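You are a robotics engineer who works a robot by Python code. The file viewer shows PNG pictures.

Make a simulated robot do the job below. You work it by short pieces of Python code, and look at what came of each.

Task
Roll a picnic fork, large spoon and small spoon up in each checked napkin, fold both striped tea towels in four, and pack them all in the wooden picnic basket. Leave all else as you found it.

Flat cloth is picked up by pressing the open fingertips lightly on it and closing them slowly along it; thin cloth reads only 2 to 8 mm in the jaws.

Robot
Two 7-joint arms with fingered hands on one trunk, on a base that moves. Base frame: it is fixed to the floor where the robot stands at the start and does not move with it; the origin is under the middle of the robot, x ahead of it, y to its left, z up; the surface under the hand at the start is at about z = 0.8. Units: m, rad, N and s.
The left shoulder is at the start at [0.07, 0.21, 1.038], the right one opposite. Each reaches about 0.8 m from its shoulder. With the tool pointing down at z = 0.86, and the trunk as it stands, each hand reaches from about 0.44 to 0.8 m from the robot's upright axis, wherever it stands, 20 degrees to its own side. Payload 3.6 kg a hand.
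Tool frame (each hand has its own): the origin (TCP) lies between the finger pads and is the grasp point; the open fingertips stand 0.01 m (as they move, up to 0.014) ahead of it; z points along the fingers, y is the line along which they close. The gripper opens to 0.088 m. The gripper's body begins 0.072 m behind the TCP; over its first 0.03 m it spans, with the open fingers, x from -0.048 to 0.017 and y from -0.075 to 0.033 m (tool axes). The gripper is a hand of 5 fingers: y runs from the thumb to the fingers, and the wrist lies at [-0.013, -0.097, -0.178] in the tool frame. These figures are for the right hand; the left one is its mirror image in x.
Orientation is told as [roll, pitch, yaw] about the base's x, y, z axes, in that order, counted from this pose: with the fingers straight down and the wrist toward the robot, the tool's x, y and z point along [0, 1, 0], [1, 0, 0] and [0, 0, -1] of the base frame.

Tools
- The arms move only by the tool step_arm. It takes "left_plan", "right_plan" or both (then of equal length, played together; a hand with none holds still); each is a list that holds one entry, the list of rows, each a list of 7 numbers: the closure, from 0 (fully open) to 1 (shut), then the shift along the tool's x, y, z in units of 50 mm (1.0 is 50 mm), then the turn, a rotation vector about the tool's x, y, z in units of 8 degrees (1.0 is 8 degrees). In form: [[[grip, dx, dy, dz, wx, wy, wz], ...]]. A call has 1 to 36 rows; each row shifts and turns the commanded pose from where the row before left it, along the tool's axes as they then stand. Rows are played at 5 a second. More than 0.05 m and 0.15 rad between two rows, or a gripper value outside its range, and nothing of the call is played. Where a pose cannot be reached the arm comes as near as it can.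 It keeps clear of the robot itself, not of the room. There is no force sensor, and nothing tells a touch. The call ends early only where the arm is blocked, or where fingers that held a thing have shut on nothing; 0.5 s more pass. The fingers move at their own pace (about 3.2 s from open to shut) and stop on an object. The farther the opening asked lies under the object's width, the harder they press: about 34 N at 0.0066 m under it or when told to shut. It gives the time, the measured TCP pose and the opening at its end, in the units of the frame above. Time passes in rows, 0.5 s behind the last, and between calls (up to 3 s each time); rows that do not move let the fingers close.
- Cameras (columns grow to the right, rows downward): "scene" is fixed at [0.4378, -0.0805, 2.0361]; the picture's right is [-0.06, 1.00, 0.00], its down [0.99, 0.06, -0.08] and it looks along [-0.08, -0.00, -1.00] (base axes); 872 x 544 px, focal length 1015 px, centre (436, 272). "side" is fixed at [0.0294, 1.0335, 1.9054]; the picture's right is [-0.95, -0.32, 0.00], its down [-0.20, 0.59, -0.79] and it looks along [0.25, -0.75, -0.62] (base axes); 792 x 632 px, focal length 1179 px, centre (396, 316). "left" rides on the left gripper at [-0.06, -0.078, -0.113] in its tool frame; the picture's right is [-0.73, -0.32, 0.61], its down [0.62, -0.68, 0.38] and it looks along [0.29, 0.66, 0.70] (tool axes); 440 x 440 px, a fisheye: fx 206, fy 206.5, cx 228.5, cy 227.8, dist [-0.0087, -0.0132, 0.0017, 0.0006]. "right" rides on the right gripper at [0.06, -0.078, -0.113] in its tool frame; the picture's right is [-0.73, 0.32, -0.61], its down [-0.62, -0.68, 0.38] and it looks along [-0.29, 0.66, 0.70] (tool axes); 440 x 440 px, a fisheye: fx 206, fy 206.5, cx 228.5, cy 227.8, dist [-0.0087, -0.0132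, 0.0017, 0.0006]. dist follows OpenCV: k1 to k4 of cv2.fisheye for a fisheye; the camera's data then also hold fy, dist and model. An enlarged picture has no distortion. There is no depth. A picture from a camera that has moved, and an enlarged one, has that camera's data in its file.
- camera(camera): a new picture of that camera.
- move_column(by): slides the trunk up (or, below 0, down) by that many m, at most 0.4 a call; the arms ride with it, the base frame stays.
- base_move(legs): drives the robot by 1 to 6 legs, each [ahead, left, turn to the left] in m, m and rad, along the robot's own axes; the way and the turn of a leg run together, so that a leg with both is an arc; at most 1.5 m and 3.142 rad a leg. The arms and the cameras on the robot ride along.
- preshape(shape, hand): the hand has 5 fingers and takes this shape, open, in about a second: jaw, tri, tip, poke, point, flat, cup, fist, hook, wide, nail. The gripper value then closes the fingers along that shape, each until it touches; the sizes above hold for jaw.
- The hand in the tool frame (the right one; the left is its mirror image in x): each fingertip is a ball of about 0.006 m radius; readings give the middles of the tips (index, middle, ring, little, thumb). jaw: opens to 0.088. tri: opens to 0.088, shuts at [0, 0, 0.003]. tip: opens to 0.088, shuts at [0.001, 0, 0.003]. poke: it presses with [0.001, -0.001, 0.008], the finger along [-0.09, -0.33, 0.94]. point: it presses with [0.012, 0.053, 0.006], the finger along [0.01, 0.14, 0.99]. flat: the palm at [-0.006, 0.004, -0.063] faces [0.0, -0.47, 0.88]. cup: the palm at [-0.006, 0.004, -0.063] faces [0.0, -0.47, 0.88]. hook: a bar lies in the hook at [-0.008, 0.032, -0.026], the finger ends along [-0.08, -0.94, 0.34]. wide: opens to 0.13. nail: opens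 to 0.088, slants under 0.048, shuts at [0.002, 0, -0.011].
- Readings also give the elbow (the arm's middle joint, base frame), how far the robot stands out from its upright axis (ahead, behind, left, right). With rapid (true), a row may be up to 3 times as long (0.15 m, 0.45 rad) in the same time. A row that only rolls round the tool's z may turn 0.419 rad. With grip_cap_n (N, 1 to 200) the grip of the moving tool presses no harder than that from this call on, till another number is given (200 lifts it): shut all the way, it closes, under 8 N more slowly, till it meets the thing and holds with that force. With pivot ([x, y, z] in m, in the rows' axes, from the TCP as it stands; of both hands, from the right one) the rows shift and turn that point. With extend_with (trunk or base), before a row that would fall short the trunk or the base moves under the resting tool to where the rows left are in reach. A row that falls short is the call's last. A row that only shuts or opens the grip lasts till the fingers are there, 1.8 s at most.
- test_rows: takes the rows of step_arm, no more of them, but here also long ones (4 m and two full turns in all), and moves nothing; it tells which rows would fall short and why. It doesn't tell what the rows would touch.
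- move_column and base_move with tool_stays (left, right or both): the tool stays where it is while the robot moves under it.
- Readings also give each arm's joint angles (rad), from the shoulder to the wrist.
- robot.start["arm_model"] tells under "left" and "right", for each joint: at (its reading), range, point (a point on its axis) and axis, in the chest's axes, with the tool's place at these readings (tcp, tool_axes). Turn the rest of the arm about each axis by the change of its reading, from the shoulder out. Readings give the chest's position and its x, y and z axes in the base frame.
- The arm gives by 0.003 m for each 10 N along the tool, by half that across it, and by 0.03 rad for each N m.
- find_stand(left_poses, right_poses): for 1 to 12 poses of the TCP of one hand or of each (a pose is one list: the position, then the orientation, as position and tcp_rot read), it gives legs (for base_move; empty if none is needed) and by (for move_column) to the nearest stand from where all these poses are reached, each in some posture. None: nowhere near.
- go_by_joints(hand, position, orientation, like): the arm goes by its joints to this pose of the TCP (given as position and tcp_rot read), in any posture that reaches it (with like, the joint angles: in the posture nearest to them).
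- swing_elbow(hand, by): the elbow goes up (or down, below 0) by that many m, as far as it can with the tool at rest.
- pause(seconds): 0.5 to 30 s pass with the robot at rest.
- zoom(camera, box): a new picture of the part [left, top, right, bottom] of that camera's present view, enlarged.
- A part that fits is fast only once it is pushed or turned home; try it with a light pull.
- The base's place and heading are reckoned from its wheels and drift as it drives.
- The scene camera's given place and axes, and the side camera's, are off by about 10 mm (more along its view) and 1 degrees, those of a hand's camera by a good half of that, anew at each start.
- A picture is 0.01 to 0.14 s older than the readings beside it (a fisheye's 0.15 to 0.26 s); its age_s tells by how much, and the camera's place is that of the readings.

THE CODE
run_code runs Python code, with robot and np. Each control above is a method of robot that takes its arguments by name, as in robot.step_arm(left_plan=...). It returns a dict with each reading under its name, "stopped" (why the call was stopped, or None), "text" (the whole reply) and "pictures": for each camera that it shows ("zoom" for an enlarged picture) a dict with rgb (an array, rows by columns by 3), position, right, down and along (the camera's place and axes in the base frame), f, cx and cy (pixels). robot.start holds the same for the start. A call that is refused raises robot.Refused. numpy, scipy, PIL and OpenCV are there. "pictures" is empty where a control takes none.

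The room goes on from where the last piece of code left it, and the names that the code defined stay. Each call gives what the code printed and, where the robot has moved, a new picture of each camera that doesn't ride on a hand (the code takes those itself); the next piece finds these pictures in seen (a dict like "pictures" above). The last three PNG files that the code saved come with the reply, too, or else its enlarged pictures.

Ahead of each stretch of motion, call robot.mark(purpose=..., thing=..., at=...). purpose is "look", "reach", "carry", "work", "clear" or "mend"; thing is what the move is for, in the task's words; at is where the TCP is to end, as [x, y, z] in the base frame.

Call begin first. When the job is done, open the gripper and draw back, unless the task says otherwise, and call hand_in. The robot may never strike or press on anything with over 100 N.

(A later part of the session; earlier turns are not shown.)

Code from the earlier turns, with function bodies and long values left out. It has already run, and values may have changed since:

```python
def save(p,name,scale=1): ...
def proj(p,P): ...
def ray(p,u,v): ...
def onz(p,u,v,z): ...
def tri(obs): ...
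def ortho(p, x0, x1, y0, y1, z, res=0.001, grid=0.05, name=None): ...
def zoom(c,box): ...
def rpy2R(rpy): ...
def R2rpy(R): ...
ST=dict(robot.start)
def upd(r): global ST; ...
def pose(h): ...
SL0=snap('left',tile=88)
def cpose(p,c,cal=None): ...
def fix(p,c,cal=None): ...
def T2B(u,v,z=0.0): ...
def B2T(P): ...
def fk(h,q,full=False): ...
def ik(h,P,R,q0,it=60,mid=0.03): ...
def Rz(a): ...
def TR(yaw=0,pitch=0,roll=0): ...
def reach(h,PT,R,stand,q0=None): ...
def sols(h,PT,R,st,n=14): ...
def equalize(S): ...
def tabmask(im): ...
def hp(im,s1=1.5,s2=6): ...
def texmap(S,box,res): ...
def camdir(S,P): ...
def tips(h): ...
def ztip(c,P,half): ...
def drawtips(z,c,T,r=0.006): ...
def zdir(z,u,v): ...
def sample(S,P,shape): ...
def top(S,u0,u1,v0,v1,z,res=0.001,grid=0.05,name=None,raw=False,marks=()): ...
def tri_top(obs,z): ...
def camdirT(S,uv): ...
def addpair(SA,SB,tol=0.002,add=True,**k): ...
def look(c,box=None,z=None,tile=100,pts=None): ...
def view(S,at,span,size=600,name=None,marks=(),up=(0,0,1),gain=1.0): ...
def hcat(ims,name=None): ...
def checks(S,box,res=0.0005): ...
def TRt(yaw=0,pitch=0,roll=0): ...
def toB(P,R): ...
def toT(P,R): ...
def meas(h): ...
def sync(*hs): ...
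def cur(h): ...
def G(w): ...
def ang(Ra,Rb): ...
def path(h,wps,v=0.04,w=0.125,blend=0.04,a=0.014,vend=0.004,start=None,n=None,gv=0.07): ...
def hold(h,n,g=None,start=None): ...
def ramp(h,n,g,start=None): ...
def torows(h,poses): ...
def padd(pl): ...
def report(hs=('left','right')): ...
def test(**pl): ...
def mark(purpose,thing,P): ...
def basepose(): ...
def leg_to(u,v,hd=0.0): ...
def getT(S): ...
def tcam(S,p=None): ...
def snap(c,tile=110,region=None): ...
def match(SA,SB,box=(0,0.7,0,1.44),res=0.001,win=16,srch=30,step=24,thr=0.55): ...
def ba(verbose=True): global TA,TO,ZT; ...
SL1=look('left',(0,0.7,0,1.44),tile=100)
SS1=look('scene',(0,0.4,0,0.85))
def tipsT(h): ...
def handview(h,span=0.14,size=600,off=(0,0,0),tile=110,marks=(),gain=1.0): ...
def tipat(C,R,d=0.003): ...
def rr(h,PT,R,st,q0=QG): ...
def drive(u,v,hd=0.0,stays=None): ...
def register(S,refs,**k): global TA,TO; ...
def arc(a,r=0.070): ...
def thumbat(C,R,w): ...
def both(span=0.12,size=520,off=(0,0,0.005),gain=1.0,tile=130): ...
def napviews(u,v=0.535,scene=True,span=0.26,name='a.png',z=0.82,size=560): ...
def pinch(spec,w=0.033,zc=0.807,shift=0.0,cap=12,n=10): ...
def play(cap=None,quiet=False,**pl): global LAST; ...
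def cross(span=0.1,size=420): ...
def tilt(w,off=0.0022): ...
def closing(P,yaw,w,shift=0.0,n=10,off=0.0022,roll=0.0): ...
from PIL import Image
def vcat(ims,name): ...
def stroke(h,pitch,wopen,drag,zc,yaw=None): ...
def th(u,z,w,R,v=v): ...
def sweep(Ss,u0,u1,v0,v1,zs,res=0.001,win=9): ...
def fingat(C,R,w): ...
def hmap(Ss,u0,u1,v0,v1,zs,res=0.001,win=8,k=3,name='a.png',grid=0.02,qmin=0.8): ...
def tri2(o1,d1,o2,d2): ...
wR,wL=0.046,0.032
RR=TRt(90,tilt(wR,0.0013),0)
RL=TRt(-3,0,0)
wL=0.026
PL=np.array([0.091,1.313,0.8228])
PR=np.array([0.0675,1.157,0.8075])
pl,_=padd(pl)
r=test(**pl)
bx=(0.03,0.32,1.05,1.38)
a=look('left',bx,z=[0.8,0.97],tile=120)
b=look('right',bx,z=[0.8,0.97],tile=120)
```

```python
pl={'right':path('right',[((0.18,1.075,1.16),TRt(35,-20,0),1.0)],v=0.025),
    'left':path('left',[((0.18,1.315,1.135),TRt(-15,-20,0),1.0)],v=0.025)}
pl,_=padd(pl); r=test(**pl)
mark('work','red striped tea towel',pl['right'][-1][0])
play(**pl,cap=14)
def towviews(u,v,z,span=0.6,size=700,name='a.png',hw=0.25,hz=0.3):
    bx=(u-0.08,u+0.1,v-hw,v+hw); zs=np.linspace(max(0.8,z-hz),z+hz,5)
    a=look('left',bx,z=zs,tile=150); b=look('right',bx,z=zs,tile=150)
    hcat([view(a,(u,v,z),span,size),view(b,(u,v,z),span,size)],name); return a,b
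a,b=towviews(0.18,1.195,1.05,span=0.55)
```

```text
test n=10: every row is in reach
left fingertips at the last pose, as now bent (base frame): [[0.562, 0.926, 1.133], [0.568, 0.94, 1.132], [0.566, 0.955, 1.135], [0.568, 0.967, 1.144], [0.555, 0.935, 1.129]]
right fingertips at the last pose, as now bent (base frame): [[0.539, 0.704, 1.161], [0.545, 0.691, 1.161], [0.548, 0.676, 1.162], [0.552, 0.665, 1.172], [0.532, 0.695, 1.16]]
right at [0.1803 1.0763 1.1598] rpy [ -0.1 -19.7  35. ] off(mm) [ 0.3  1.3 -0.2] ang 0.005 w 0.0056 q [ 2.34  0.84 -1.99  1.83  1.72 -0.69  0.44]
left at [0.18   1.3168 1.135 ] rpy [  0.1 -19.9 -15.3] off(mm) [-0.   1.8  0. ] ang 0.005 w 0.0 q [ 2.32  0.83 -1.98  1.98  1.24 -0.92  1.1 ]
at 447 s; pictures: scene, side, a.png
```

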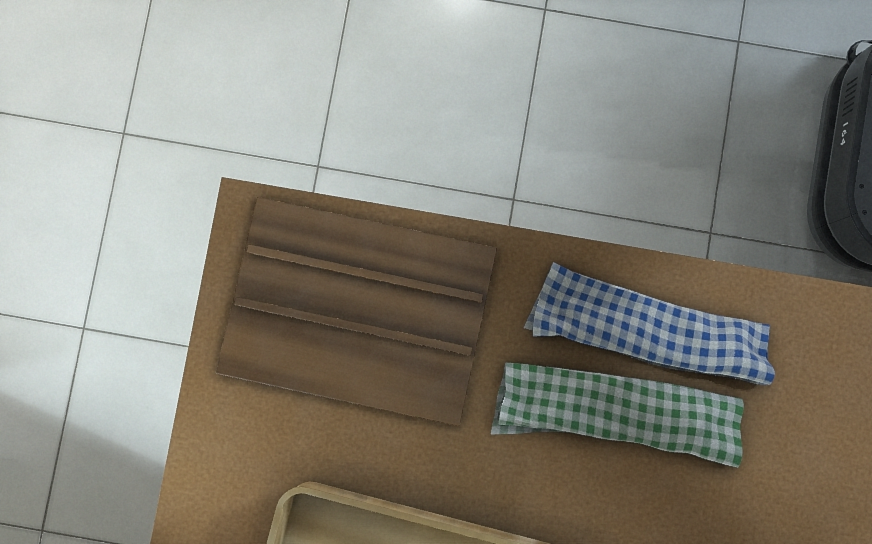

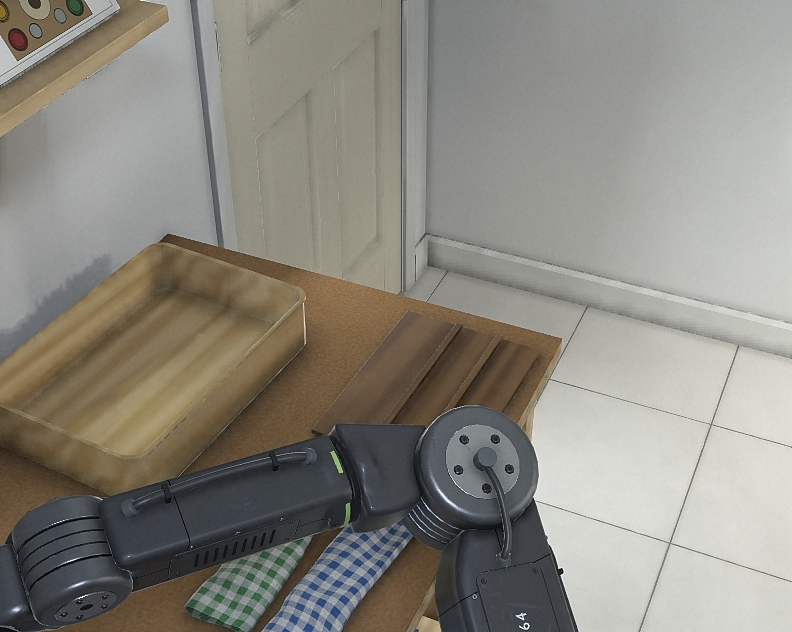

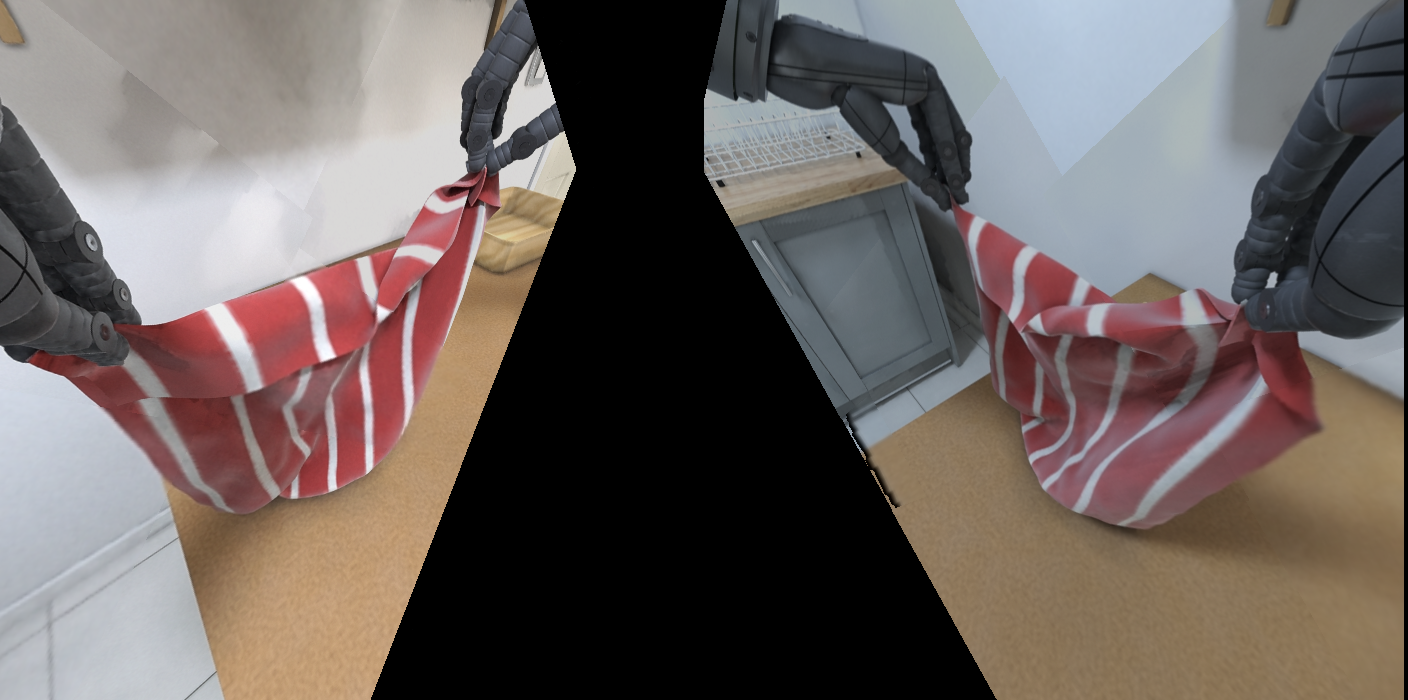

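```python
pl={'right':path('right',[((0.22,1.050,1.215),TRt(35,-30,0),1.0)],v=0.02),
    'left':path('left',[((0.22,1.326,1.175),TRt(-15,-30,0),1.0)],v=0.02)}
pl,_=padd(pl); r=test(**pl)
mark('work','red striped tea towel',(0.22,1.05,1.335))
play(**pl,cap=14)
upd(robot.move_column(by=0.12)); sync(); report(); print(ST['chest position'])
a,b=towviews(0.22,1.19,1.15,span=0.65,hz=0.35)
ra=robot.camera(camera='left')['pictures']['left']['rgb']; rb=robot.camera(camera='right')['pictures']['right']['rgb']
Image.fromarray(np.hstack([ra,rb])).resize((1760,880),Image.LANCZOS).save('b.png')
```

```text
test n=5: every row is in reach
left fingertips at the last pose, as now bent (base frame): [[0.603, 0.932, 1.174], [0.609, 0.946, 1.174], [0.607, 0.962, 1.174], [0.608, 0.974, 1.183], [0.597, 0.941, 1.168]]
right fingertips at the last pose, as now bent (base frame): [[0.576, 0.675, 1.218], [0.581, 0.661, 1.217], [0.585, 0.647, 1.218], [0.587, 0.634, 1.227], [0.569, 0.666, 1.215]]
right at [0.2201 1.0512 1.2154] rpy [  0.  -29.8  34.9] off(mm) [0.1 1.2 0.4] ang 0.004 w 0.0053 q [ 2.3   0.87 -1.92  1.67  1.8  -0.61  0.26]
left at [0.2195 1.3276 1.1743] rpy [ -0.  -30.1 -15.3] off(mm) [-0.5  1.6 -0.7] ang 0.005 w 0.0 q [ 2.29  0.84 -1.94  1.9   1.09 -0.82  1.12]
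left at [0.2199 1.3275 1.2938] rpy [ -0.  -30.1 -15.3] off(mm) [0. 0. 0.] ang 0.000 w 0.0 q [ 2.3   0.84 -1.96  1.9   1.09 -0.81  1.12]
right at [0.2206 1.0511 1.3344] rpy [  0.1 -29.9  34.7] off(mm) [0. 0. 0.] ang 0.000 w 0.0053 q [ 2.3   0.87 -1.92  1.67  1.8  -0.6   0.26]
[-0.0067, 0.872, 1.2375]
at 453 s; pictures: scene, side, a.png, b.png
```

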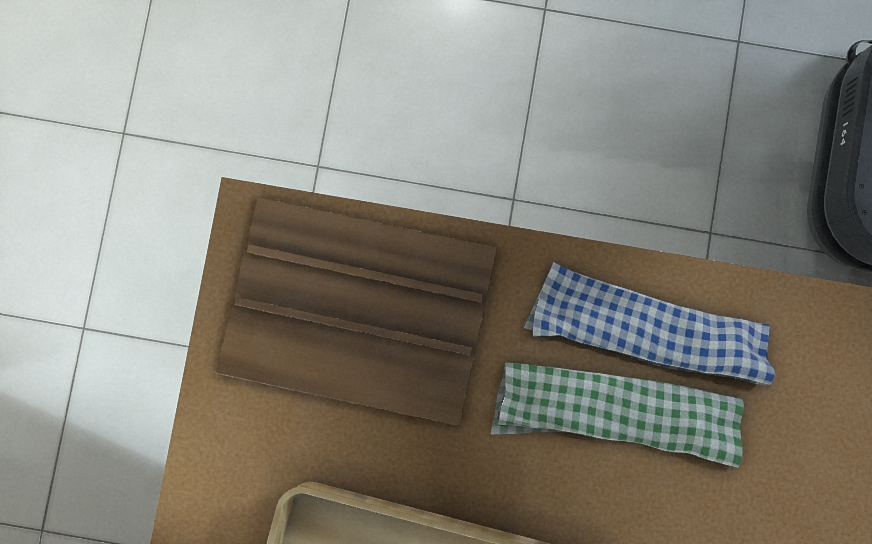

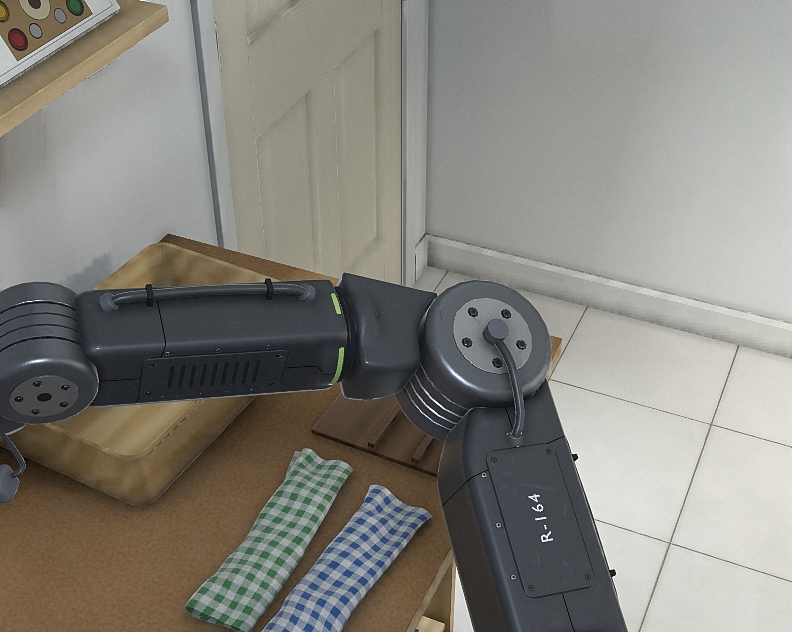

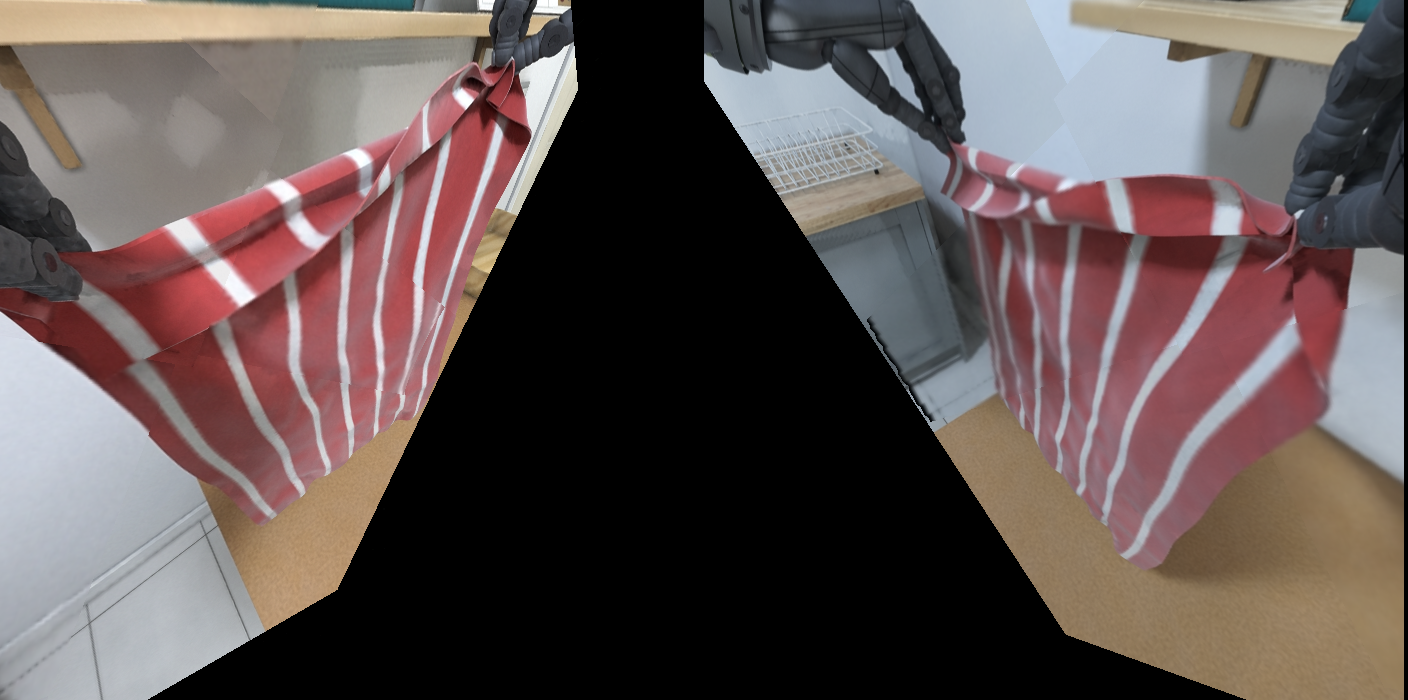

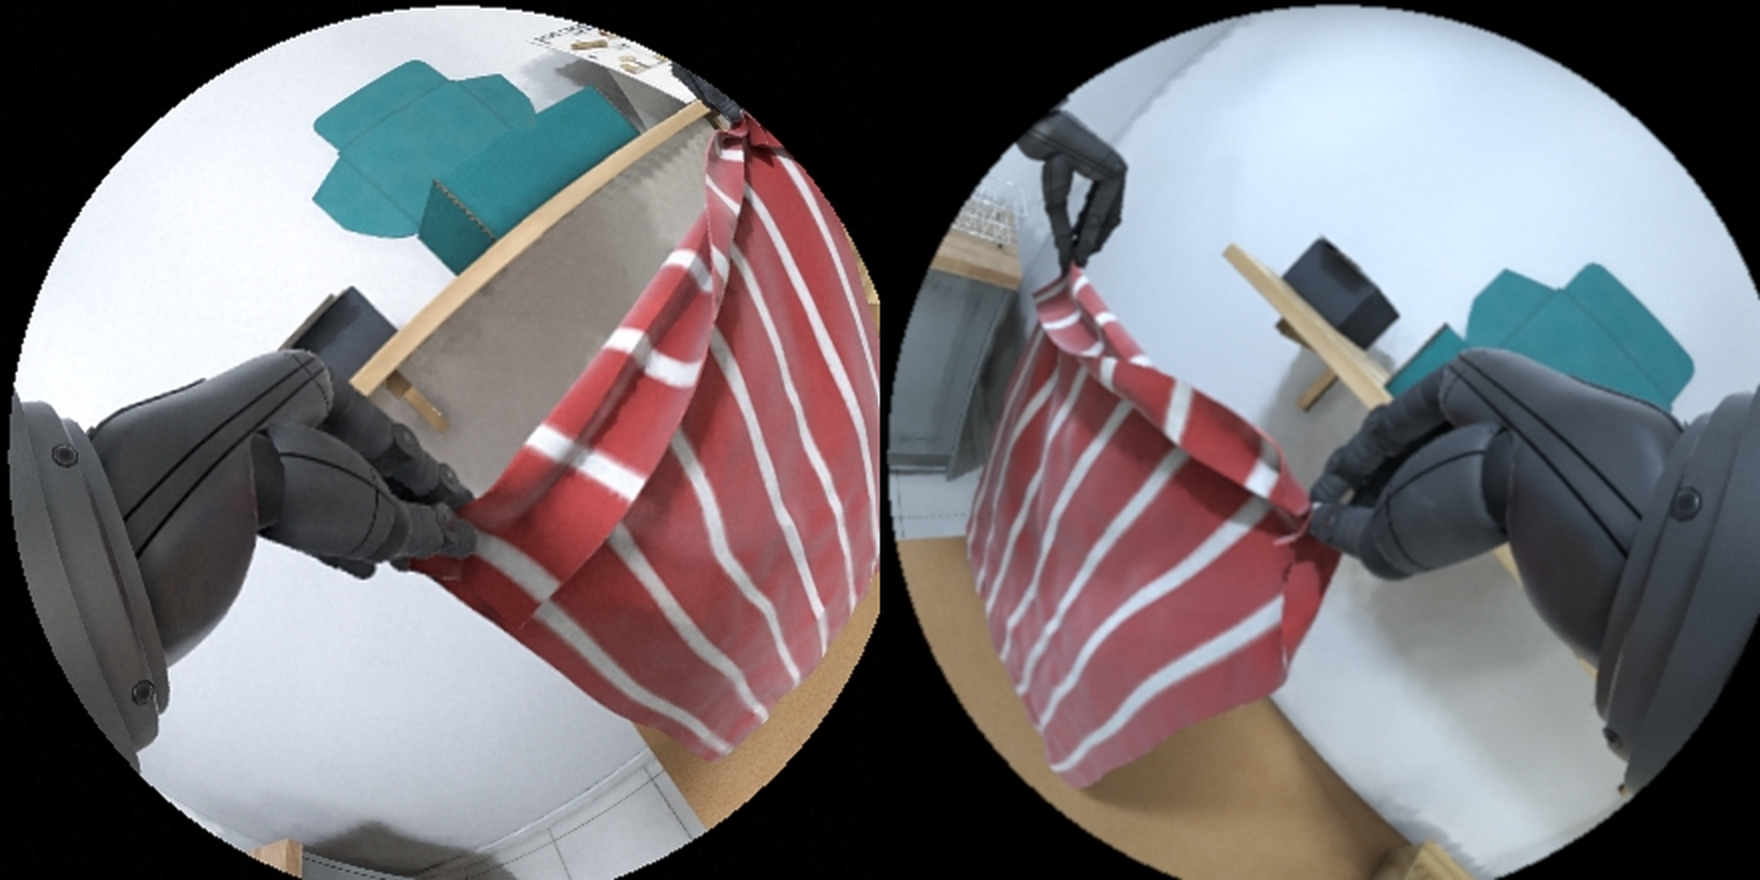

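```python
a=look('left',(0.12,0.35,0.95,1.42),z=[0.8,0.95],tile=90); b=look('right',(0.12,0.35,0.95,1.42),z=[0.8,0.95],tile=90)
ca,cb=tcam(a),tcam(b)
print('shelf',tri2(ca['position'],ray(ca,350/2,380/2),cb['position'],ray(cb,(1232-880)/2,244/2)))
print('shelf',tri2(ca['position'],ray(ca,367/2,397/2),cb['position'],ray(cb,(1223-880)/2,257/2)))
va=view(a,(0.22,1.19,0.84),0.5,800); vb=view(b,(0.22,1.19,0.84),0.5,800)
hcat([va,vb],'a.png'); print(ca['position'],cb['position'])
```

```text
shelf (array([0.3514, 1.3276, 1.3629]), np.float64(0.007058694146934942))
shelf (array([0.3538, 1.328 , 1.3474]), np.float64(0.007740222061391449))
[0.0832 1.3013 1.3492] [0.0859 1.0257 1.394 ]
at 453 s; pictures: a.png
```

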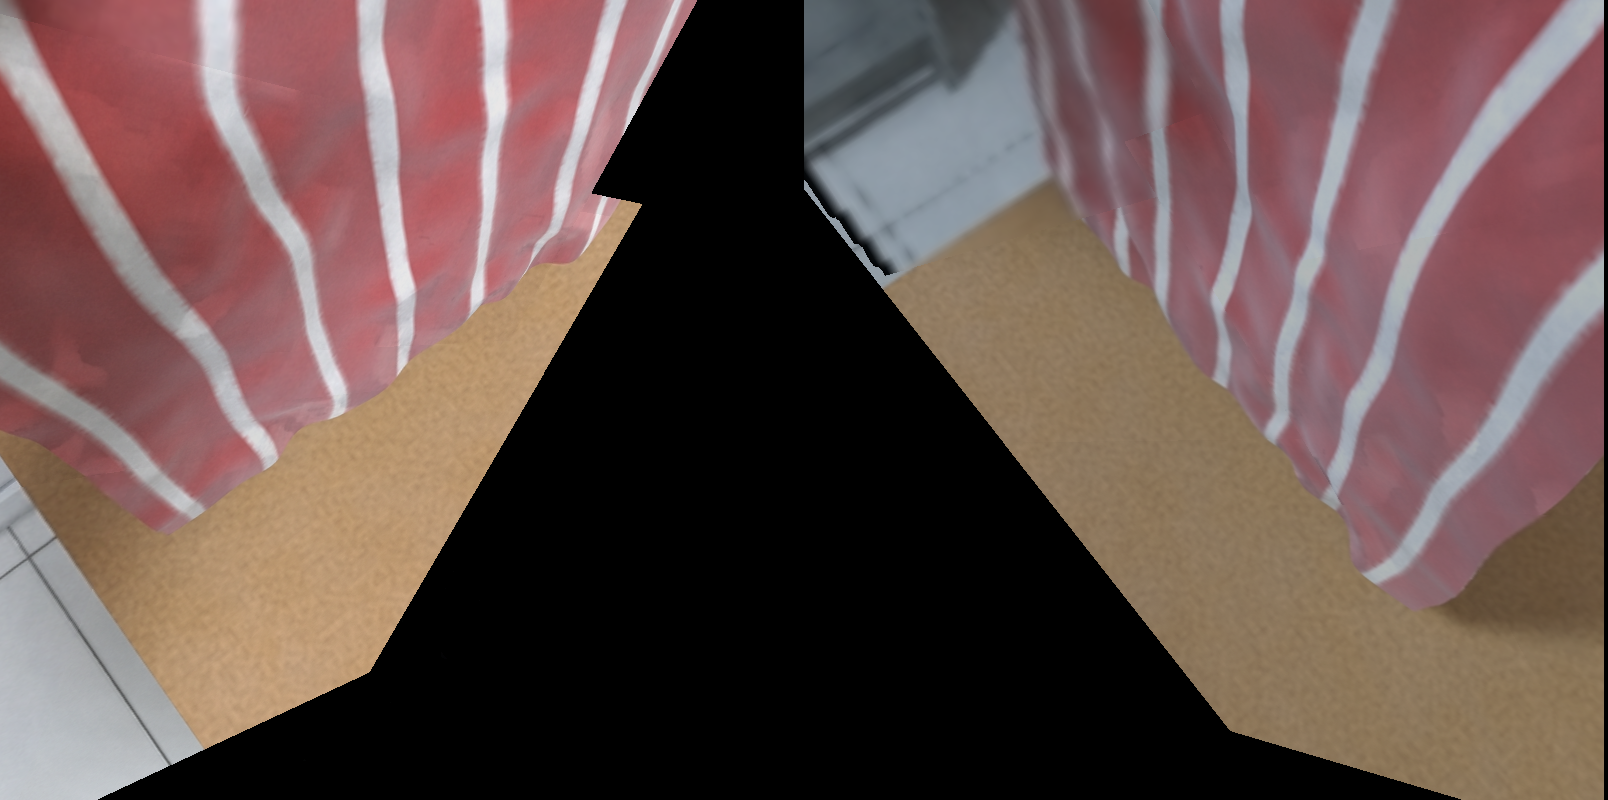

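```python
pts=np.array([[u,v,z] for u in (0.33,0.5,0.7) for v in (1.2,1.3,1.45) for z in (1.25,1.33,1.42)])
a2=look('left',pts=pts,tile=90); b2=look('right',pts=pts,tile=90)
va2=view(a2,(0.42,1.33,1.35),0.3,700); vb2=view(b2,(0.42,1.33,1.35),0.35,700)
hcat([va2,vb2],'a.png')
for pa,pb in (((198,512),(1122-804,275)),((270,460),(1163-804,315)),((338,415),(1220-804,385)),((402,372),(1272-804,440)),((474,315),(1330-804,500))):
    print(tri2(va['position'],ray(va,*pa),vb['position'],ray(vb,*pb)))
for pa,pb in (((270,460),(1122-804,275)),((338,415),(1163-804,315)),((402,372),(1220-804,385)),((474,315),(1272-804,440)),((535,262),(1330-804,500)),((588,250),(1370-804,578))):
    print('b',tri2(va['position'],ray(va,*pa),vb['position'],ray(vb,*pb)))
```

```text
(array([0.2607, 1.3322, 0.7599]), np.float64(0.010401707891481529))
(array([0.2529, 1.2734, 0.7899]), np.float64(0.004893106601056248))
(array([0.2572, 1.2147, 0.7635]), np.float64(0.00486631509441824))
(array([0.2559, 1.159 , 0.7652]), np.float64(0.00012101332523739721))
(array([0.2506, 1.0981, 0.7907]), np.float64(0.0017772487418082764))
b (array([0.2277, 1.2775, 0.872 ]), np.float64(0.0046085508438564425))
b (array([0.2232, 1.2331, 0.887 ]), np.float64(0.0013633856653540643))
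b (array([0.2266, 1.1836, 0.8662]), np.float64(0.0011342474194902437))
b (array([0.222 , 1.1331, 0.8869]), np.float64(0.0020016315509667143))
b (array([0.2224, 1.0857, 0.8948]), np.float64(0.0009837296665385071))
b (array([0.2163, 1.0418, 0.8687]), np.float64(0.0022852426858719784))
at 453 s; pictures: a.png
```

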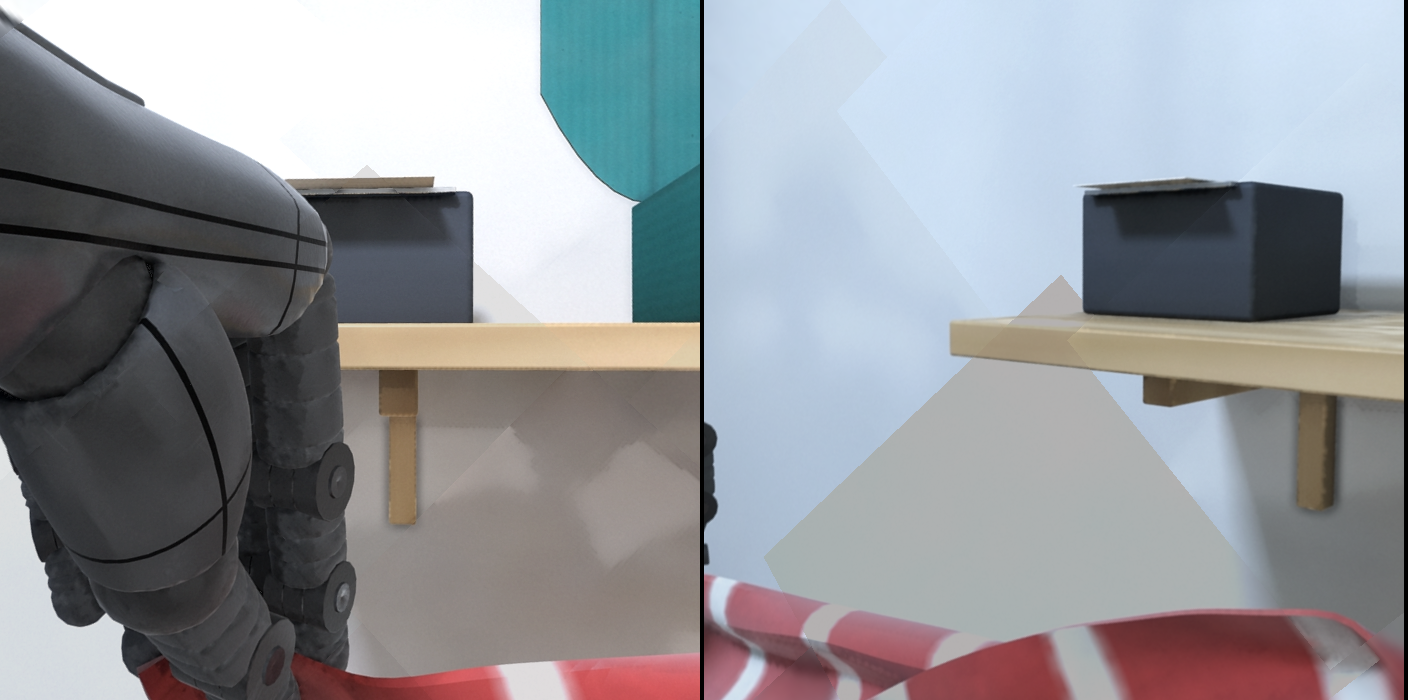

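```python
print(tri2(va2['position'],ray(va2,417,415),vb2['position'],ray(vb2,1169-704,405)))
print(tri2(va2['position'],ray(va2,402,524),vb2['position'],ray(vb2,1314-704,509)))
# front lower edge: from the right camera it must run along v
for z in (1.335,1.34,1.345,1.35):
    P=[vb2['position']+ray(vb2,x-704,y)*(z-vb2['position'][2])/ray(vb2,x-704,y)[2] for x,y in ((951,355),(1403,399))]
    print(z,np.round(P,3))
d=ray(va2,500,370); print([ (u,round(float(va2['position'][2]+d[2]*(u-va2['position'][0])/d[0]),4)) for u in (0.4,0.45,0.5)])
Image.fromarray(np.zeros((8,8,3),np.uint8)).save('a.png')
```

```text
(array([0.4793, 1.3015, 1.3179]), np.float64(0.0006844146071073936))
(array([0.6738, 1.3126, 1.2203]), np.float64(0.0006129548649554962))
1.335 [[0.466 1.46  1.335]
 [0.474 1.176 1.335]]
1.34 [[0.433 1.423 1.34 ]
 [0.441 1.163 1.34 ]]
1.345 [[0.401 1.386 1.345]
 [0.408 1.15  1.345]]
1.35 [[0.369 1.35  1.35 ]
 [0.375 1.137 1.35 ]]
[(0.4, 1.342), (0.45, 1.3409), (0.5, 1.3397)]
at 453 s; pictures: a.png
```

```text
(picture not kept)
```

```python
st=(-0.33,0.925,0,1.2375)
for p in (-50,-60,-70):
    print(p,[rr('right',np.array([u,0.781,1.275]),TRt(25,p,0),st) for u in (0.4,0.475,0.5)],[rr('left',np.array([u,1.057,1.235]),TRt(-15,p,0),st) for u in (0.4,0.475,0.5)])
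mark('carry','red striped tea towel',(0.27,0.781,1.334))
drive(-0.33,0.925,0.0); report()
b=look('right',(0.0,0.25,0.6,0.85),tile=90)
try: register(b,[SS1,SL1,SL0],srch=18)
except Exception as e: print('reg',e)
print(basepose()); report()
a,b=towviews(0.27,0.92,1.12,span=0.7,hz=0.35)
```

```text
-50 [np.float64(1.09), np.float64(0.82), np.float64(0.47)] [np.float64(0.83), np.float64(0.86), np.float64(0.74)]
-60 [np.float64(1.07), np.float64(0.89), np.float64(0.6)] [np.float64(0.87), np.float64(0.85), np.float64(0.75)]
-70 [np.float64(1.07), np.float64(0.83), np.float64(0.59)] [np.float64(0.92), np.float64(0.74), np.float64(0.58)]
drive None [-0.3314  0.9248 -0.0037] 454.8
left at [0.2669 1.0632 1.2949] rpy [ -0.1 -30.2 -14.9] off(mm) [0. 0. 0.] ang 0.000 w 0.0 q [ 2.31  0.84 -1.96  1.9   1.09 -0.81  1.12]
right at [0.2688 0.7873 1.336 ] rpy [ -0.1 -29.8  35.1] off(mm) [0. 0. 0.] ang 0.000 w 0.0053 q [ 2.31  0.87 -1.92  1.67  1.8  -0.6   0.26]
right scene 6 6 shift [-0.0017 -0.0039] sd [0.     0.0001] score 0.74
right left few 0
right left few 3
registered: shift [-0.0017 -0.0039] turn 0.0000 n 6
[-0.3331  0.921  -0.0037]
left at [0.2652 1.0594 1.2949] rpy [ -0.1 -30.2 -14.9] off(mm) [0. 0. 0.] ang 0.000 w 0.0 q [ 2.31  0.84 -1.96  1.9   1.09 -0.81  1.12]
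right at [0.2671 0.7834 1.336 ] rpy [ -0.1 -29.8  35.1] off(mm) [0. 0. 0.] ang 0.000 w 0.0053 q [ 2.31  0.87 -1.92  1.67  1.8  -0.6   0.26]
at 457 s; pictures: scene, side, a.png
```

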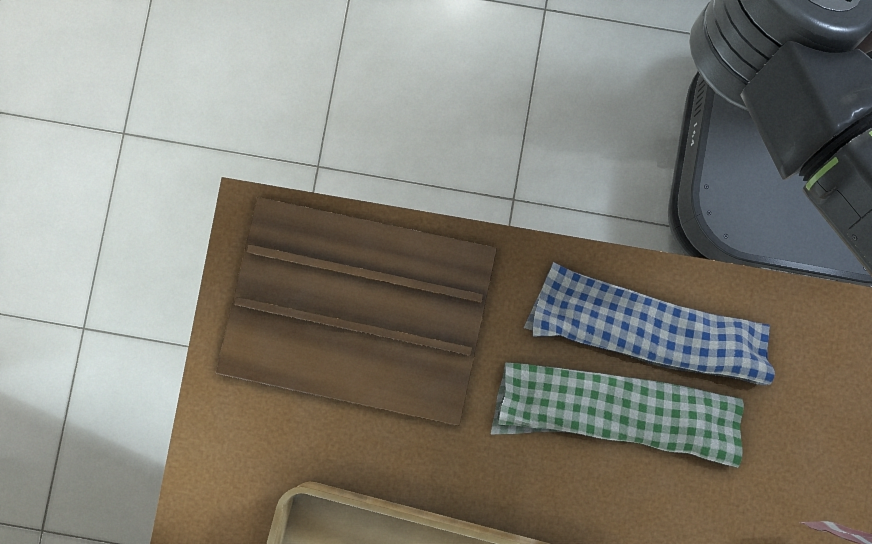

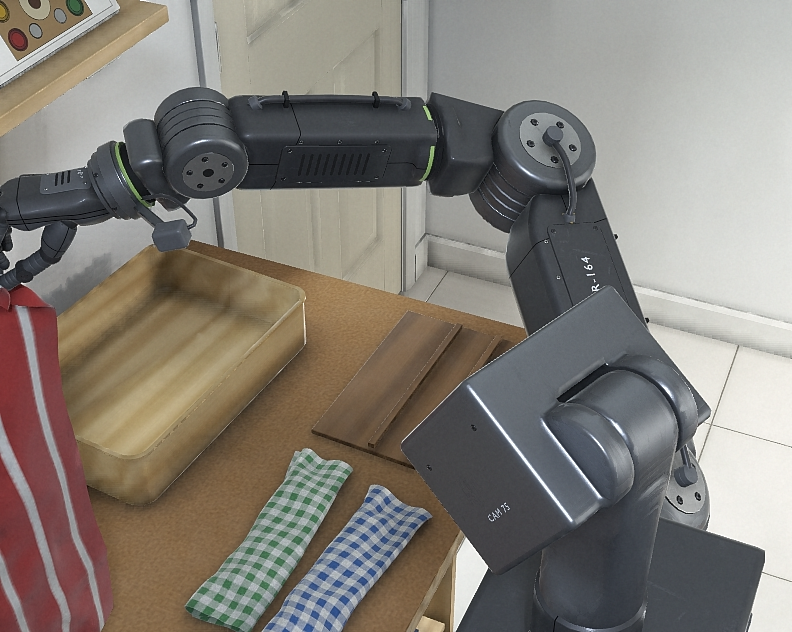

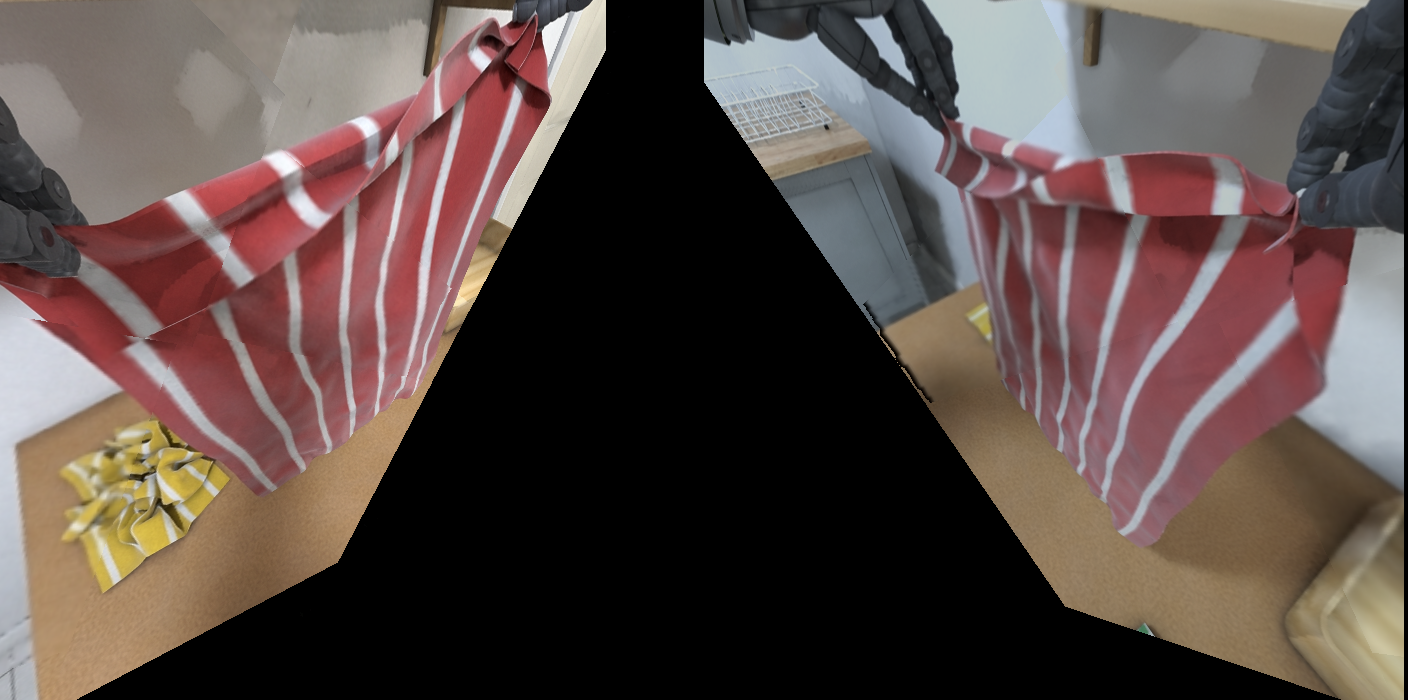

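```python
vR,vL=0.782,1.059
pl={'right':path('right',[((0.35,vR,1.292),TRt(30,-55,0),1.0),((0.43,vR,1.274),TRt(25,-68,0),1.0),((0.478,vR,1.272),TRt(25,-68,0),1.0,0.012)],v=0.02,blend=0.03,a=0.004),
    'left':path('left',[((0.35,vL,1.252),TRt(-15,-55,0),1.0),((0.43,vL,1.234),TRt(-15,-68,0),1.0),((0.478,vL,1.232),TRt(-15,-68,0),1.0,0.012)],v=0.02,blend=0.03,a=0.004)}
pl,_=padd(pl); r=test(**pl)
if 'every row' in r['text']:
    mark('work','red striped tea towel',pl['right'][-1][0])
    play(**pl,cap=14)
    a=look('left',(0.4,0.55,0.72,1.12),z=[0.8,0.9],tile=90); b=look('right',(0.4,0.55,0.72,1.12),z=[0.8,0.9],tile=90)
    sd=look('side',(0.4,0.55,0.7,0.85),z=[0.8,1.35],tile=120)
    hcat([view(a,(0.47,0.92,0.83),0.6,600),view(b,(0.47,0.92,0.83),0.6,600)],'a.png')
```

```text
test n=15: every row is in reach
left fingertips at the last pose, as now bent (base frame): [[0.832, 0.638, 1.235], [0.838, 0.652, 1.235], [0.837, 0.667, 1.231], [0.833, 0.681, 1.236], [0.831, 0.645, 1.225]]
right fingertips at the last pose, as now bent (base frame): [[0.803, 0.377, 1.28], [0.806, 0.362, 1.278], [0.808, 0.348, 1.276], [0.803, 0.334, 1.281], [0.798, 0.37, 1.272]]
right at [0.4785 0.7791 1.2717] rpy [  0.7 -68.3  24.4] off(mm) [ 0.5 -2.9 -0.3] ang 0.007 w 0.0053 q [ 1.36  0.44 -1.02  0.94  0.07  0.06  1.08]
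left at [0.4787 1.0568 1.2323] rpy [  0.6 -67.9 -15.8] off(mm) [ 0.7 -2.2  0.3] ang 0.006 w 0.0 q [ 1.46  0.5  -1.44  1.06 -0.85 -0.37  2.24]
at 462 s; pictures: scene, side, a.png
```

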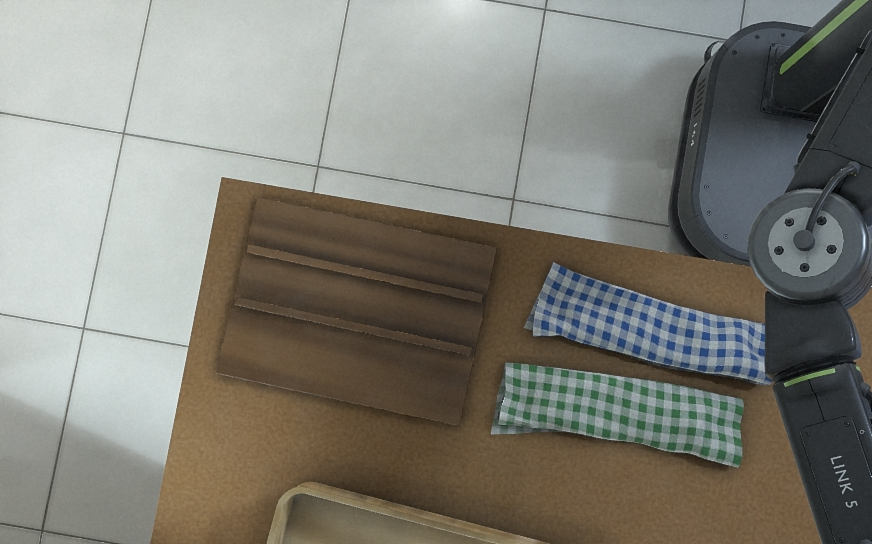

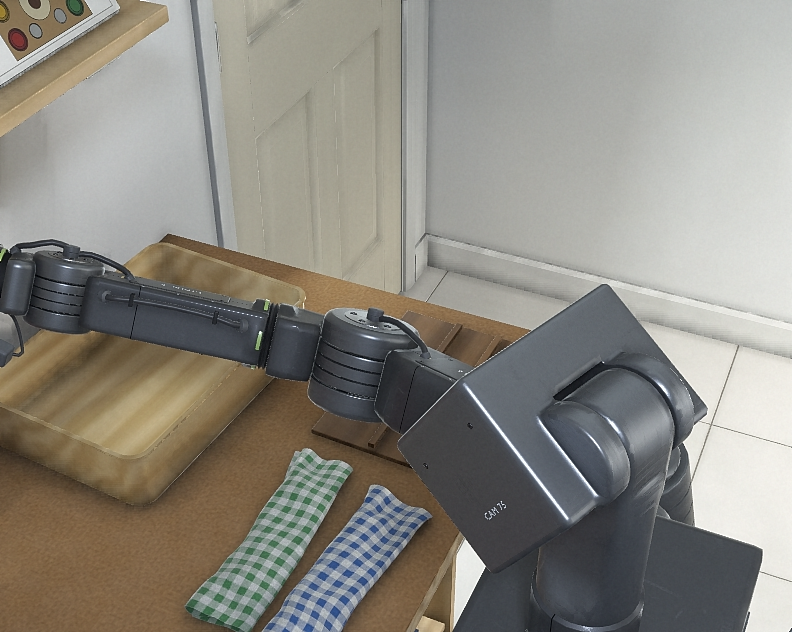

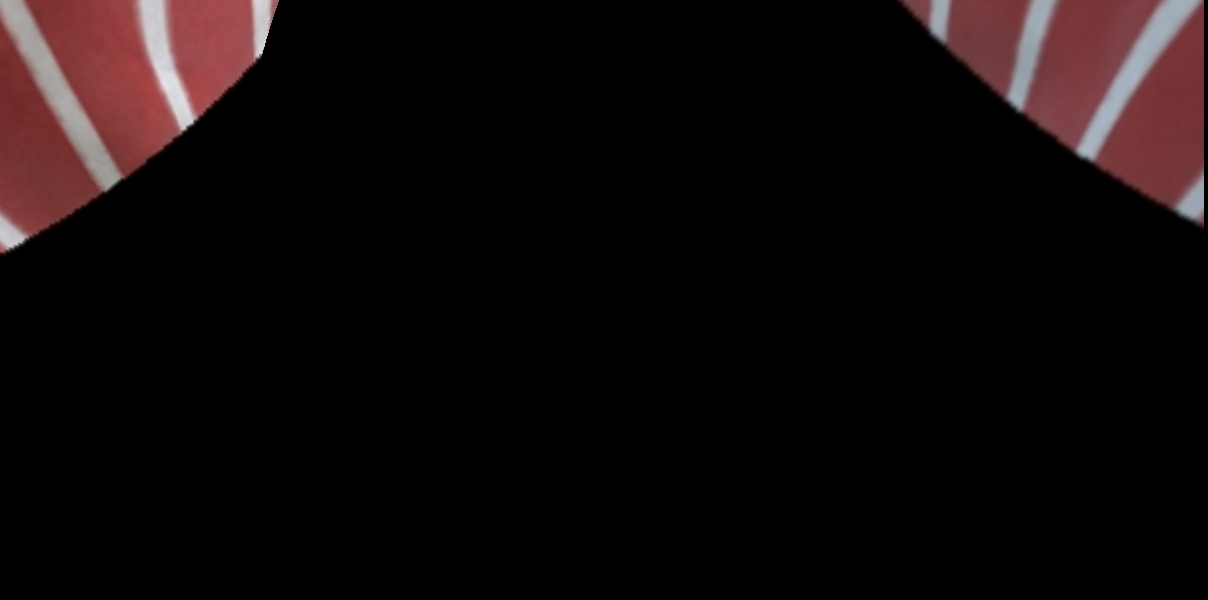

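```python
vR,vL=0.780,1.058
pl={'right':path('right',[((0.470,vR,1.25),TRt(25,-66,0),1.0,0.012),((0.38,vR,1.165),TRt(28,-48,0),1.0),((0.25,vR,1.035),TRt(32,-22,0),1.0),((0.145,vR,0.93),TRt(40,-3,0),1.0)],v=0.024,blend=0.03,a=0.006),
    'left':path('left',[((0.470,vL,1.21),TRt(-15,-66,0),1.0,0.012),((0.38,vL,1.125),TRt(-15,-48,0),1.0),((0.25,vL,0.995),TRt(-15,-22,0),1.0),((0.15,vL,0.893),TRt(-12,-3,0),1.0)],v=0.024,blend=0.03,a=0.006)}
pl,_=padd(pl); r=test(**pl)
if 'every row' in r['text']:
    mark('work','red striped tea towel',pl['right'][-1][0])
    play(**pl,cap=14)
    bx=(0.1,0.6,0.68,1.14)
    a=look('left',bx,tile=110); b=look('right',bx,tile=110)
    hcat([top(a,0.05,0.62,0.66,1.16,0.805,res=0.0007,grid=0.05),top(b,0.05,0.62,0.66,1.16,0.805,res=0.0007,grid=0.05)],'a.png')
```

```text
test n=23: every row is in reach
left fingertips at the last pose, as now bent (base frame): [[0.506, 0.674, 0.889], [0.511, 0.688, 0.889], [0.509, 0.704, 0.893], [0.514, 0.715, 0.903], [0.498, 0.683, 0.889]]
right fingertips at the last pose, as now bent (base frame): [[0.473, 0.416, 0.927], [0.48, 0.402, 0.928], [0.485, 0.389, 0.929], [0.492, 0.379, 0.939], [0.468, 0.406, 0.929]]
right at [0.1463 0.7781 0.929 ] rpy [ 0.1 -3.1 40. ] off(mm) [ 1.3 -1.9 -1. ] ang 0.003 w 0.0056 q [ 1.68  0.93 -2.17  2.06  0.77 -0.52  0.9 ]
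left at [0.1501 1.0563 0.8933] rpy [  0.2  -3.  -12.1] off(mm) [ 0.1 -1.7  0.3] ang 0.004 w 0.0 q [ 1.57  0.78 -2.18  2.08  0.41 -0.94  1.65]
at 468 s; pictures: scene, side, a.png
```

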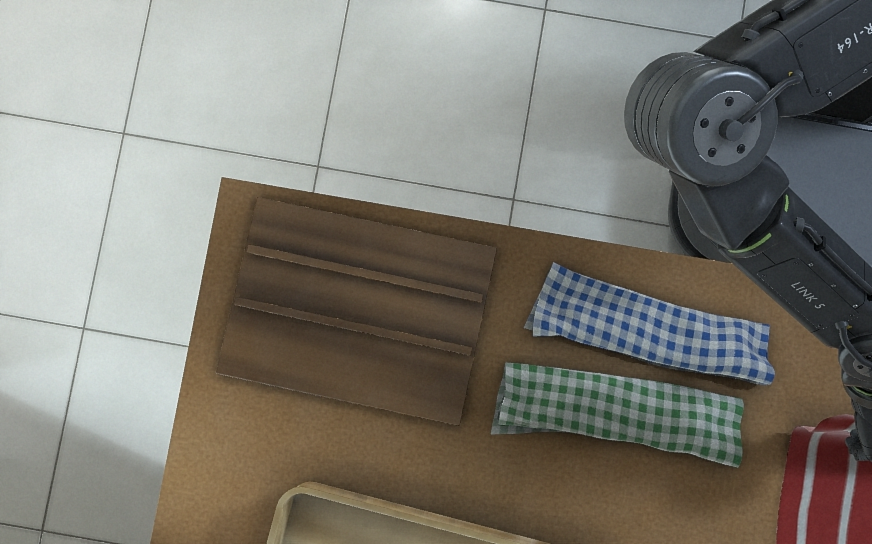

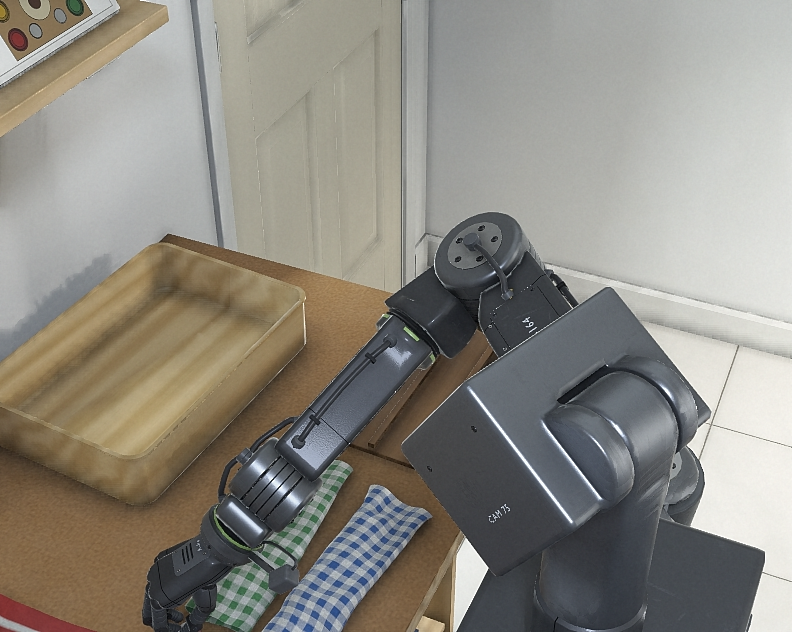

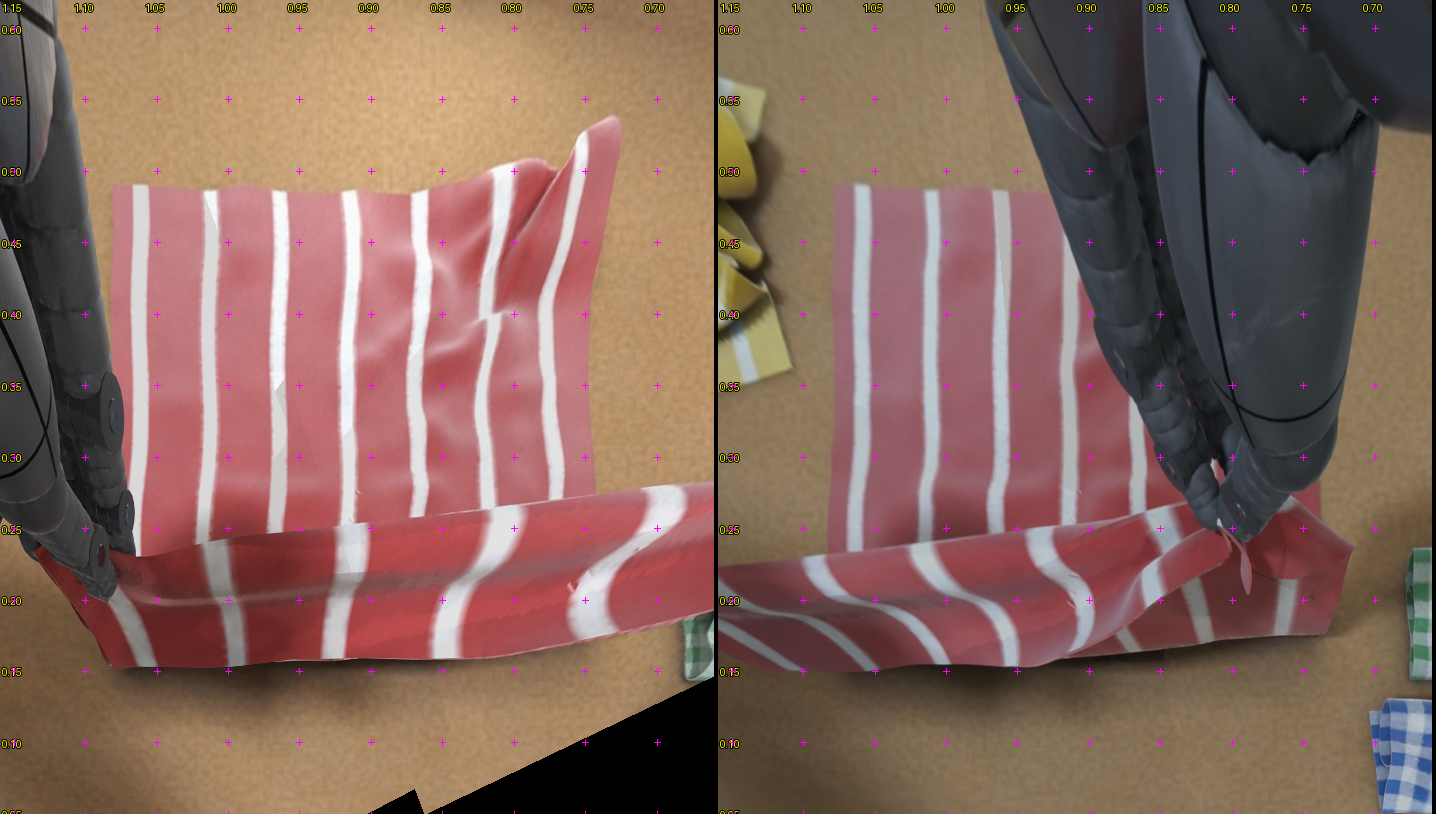

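```python
import inspect
report()
```

```text
left at [0.1501 1.0563 0.8933] rpy [  0.2  -3.  -12.1] off(mm) [ 0.1 -1.7  0.3] ang 0.004 w 0.0 q [ 1.57  0.78 -2.18  2.08  0.41 -0.94  1.65]
right at [0.1463 0.7781 0.929 ] rpy [ 0.1 -3.1 40. ] off(mm) [ 1.3 -1.9 -1. ] ang 0.003 w 0.0056 q [ 1.68  0.93 -2.17  2.06  0.77 -0.52  0.9 ]
at 468 s; pictures: none, as the robot has not moved
```

```python
Ss=look('side'); Sc=look('scene')
hcat([Ss['full']['rgb'],Sc['full']['rgb']],'b.png')
a,b=napviews(0.2,0.92,scene=False,span=0.6,z=0.84,size=700)
```

```text
at 468 s; pictures: b.png, a.png
```

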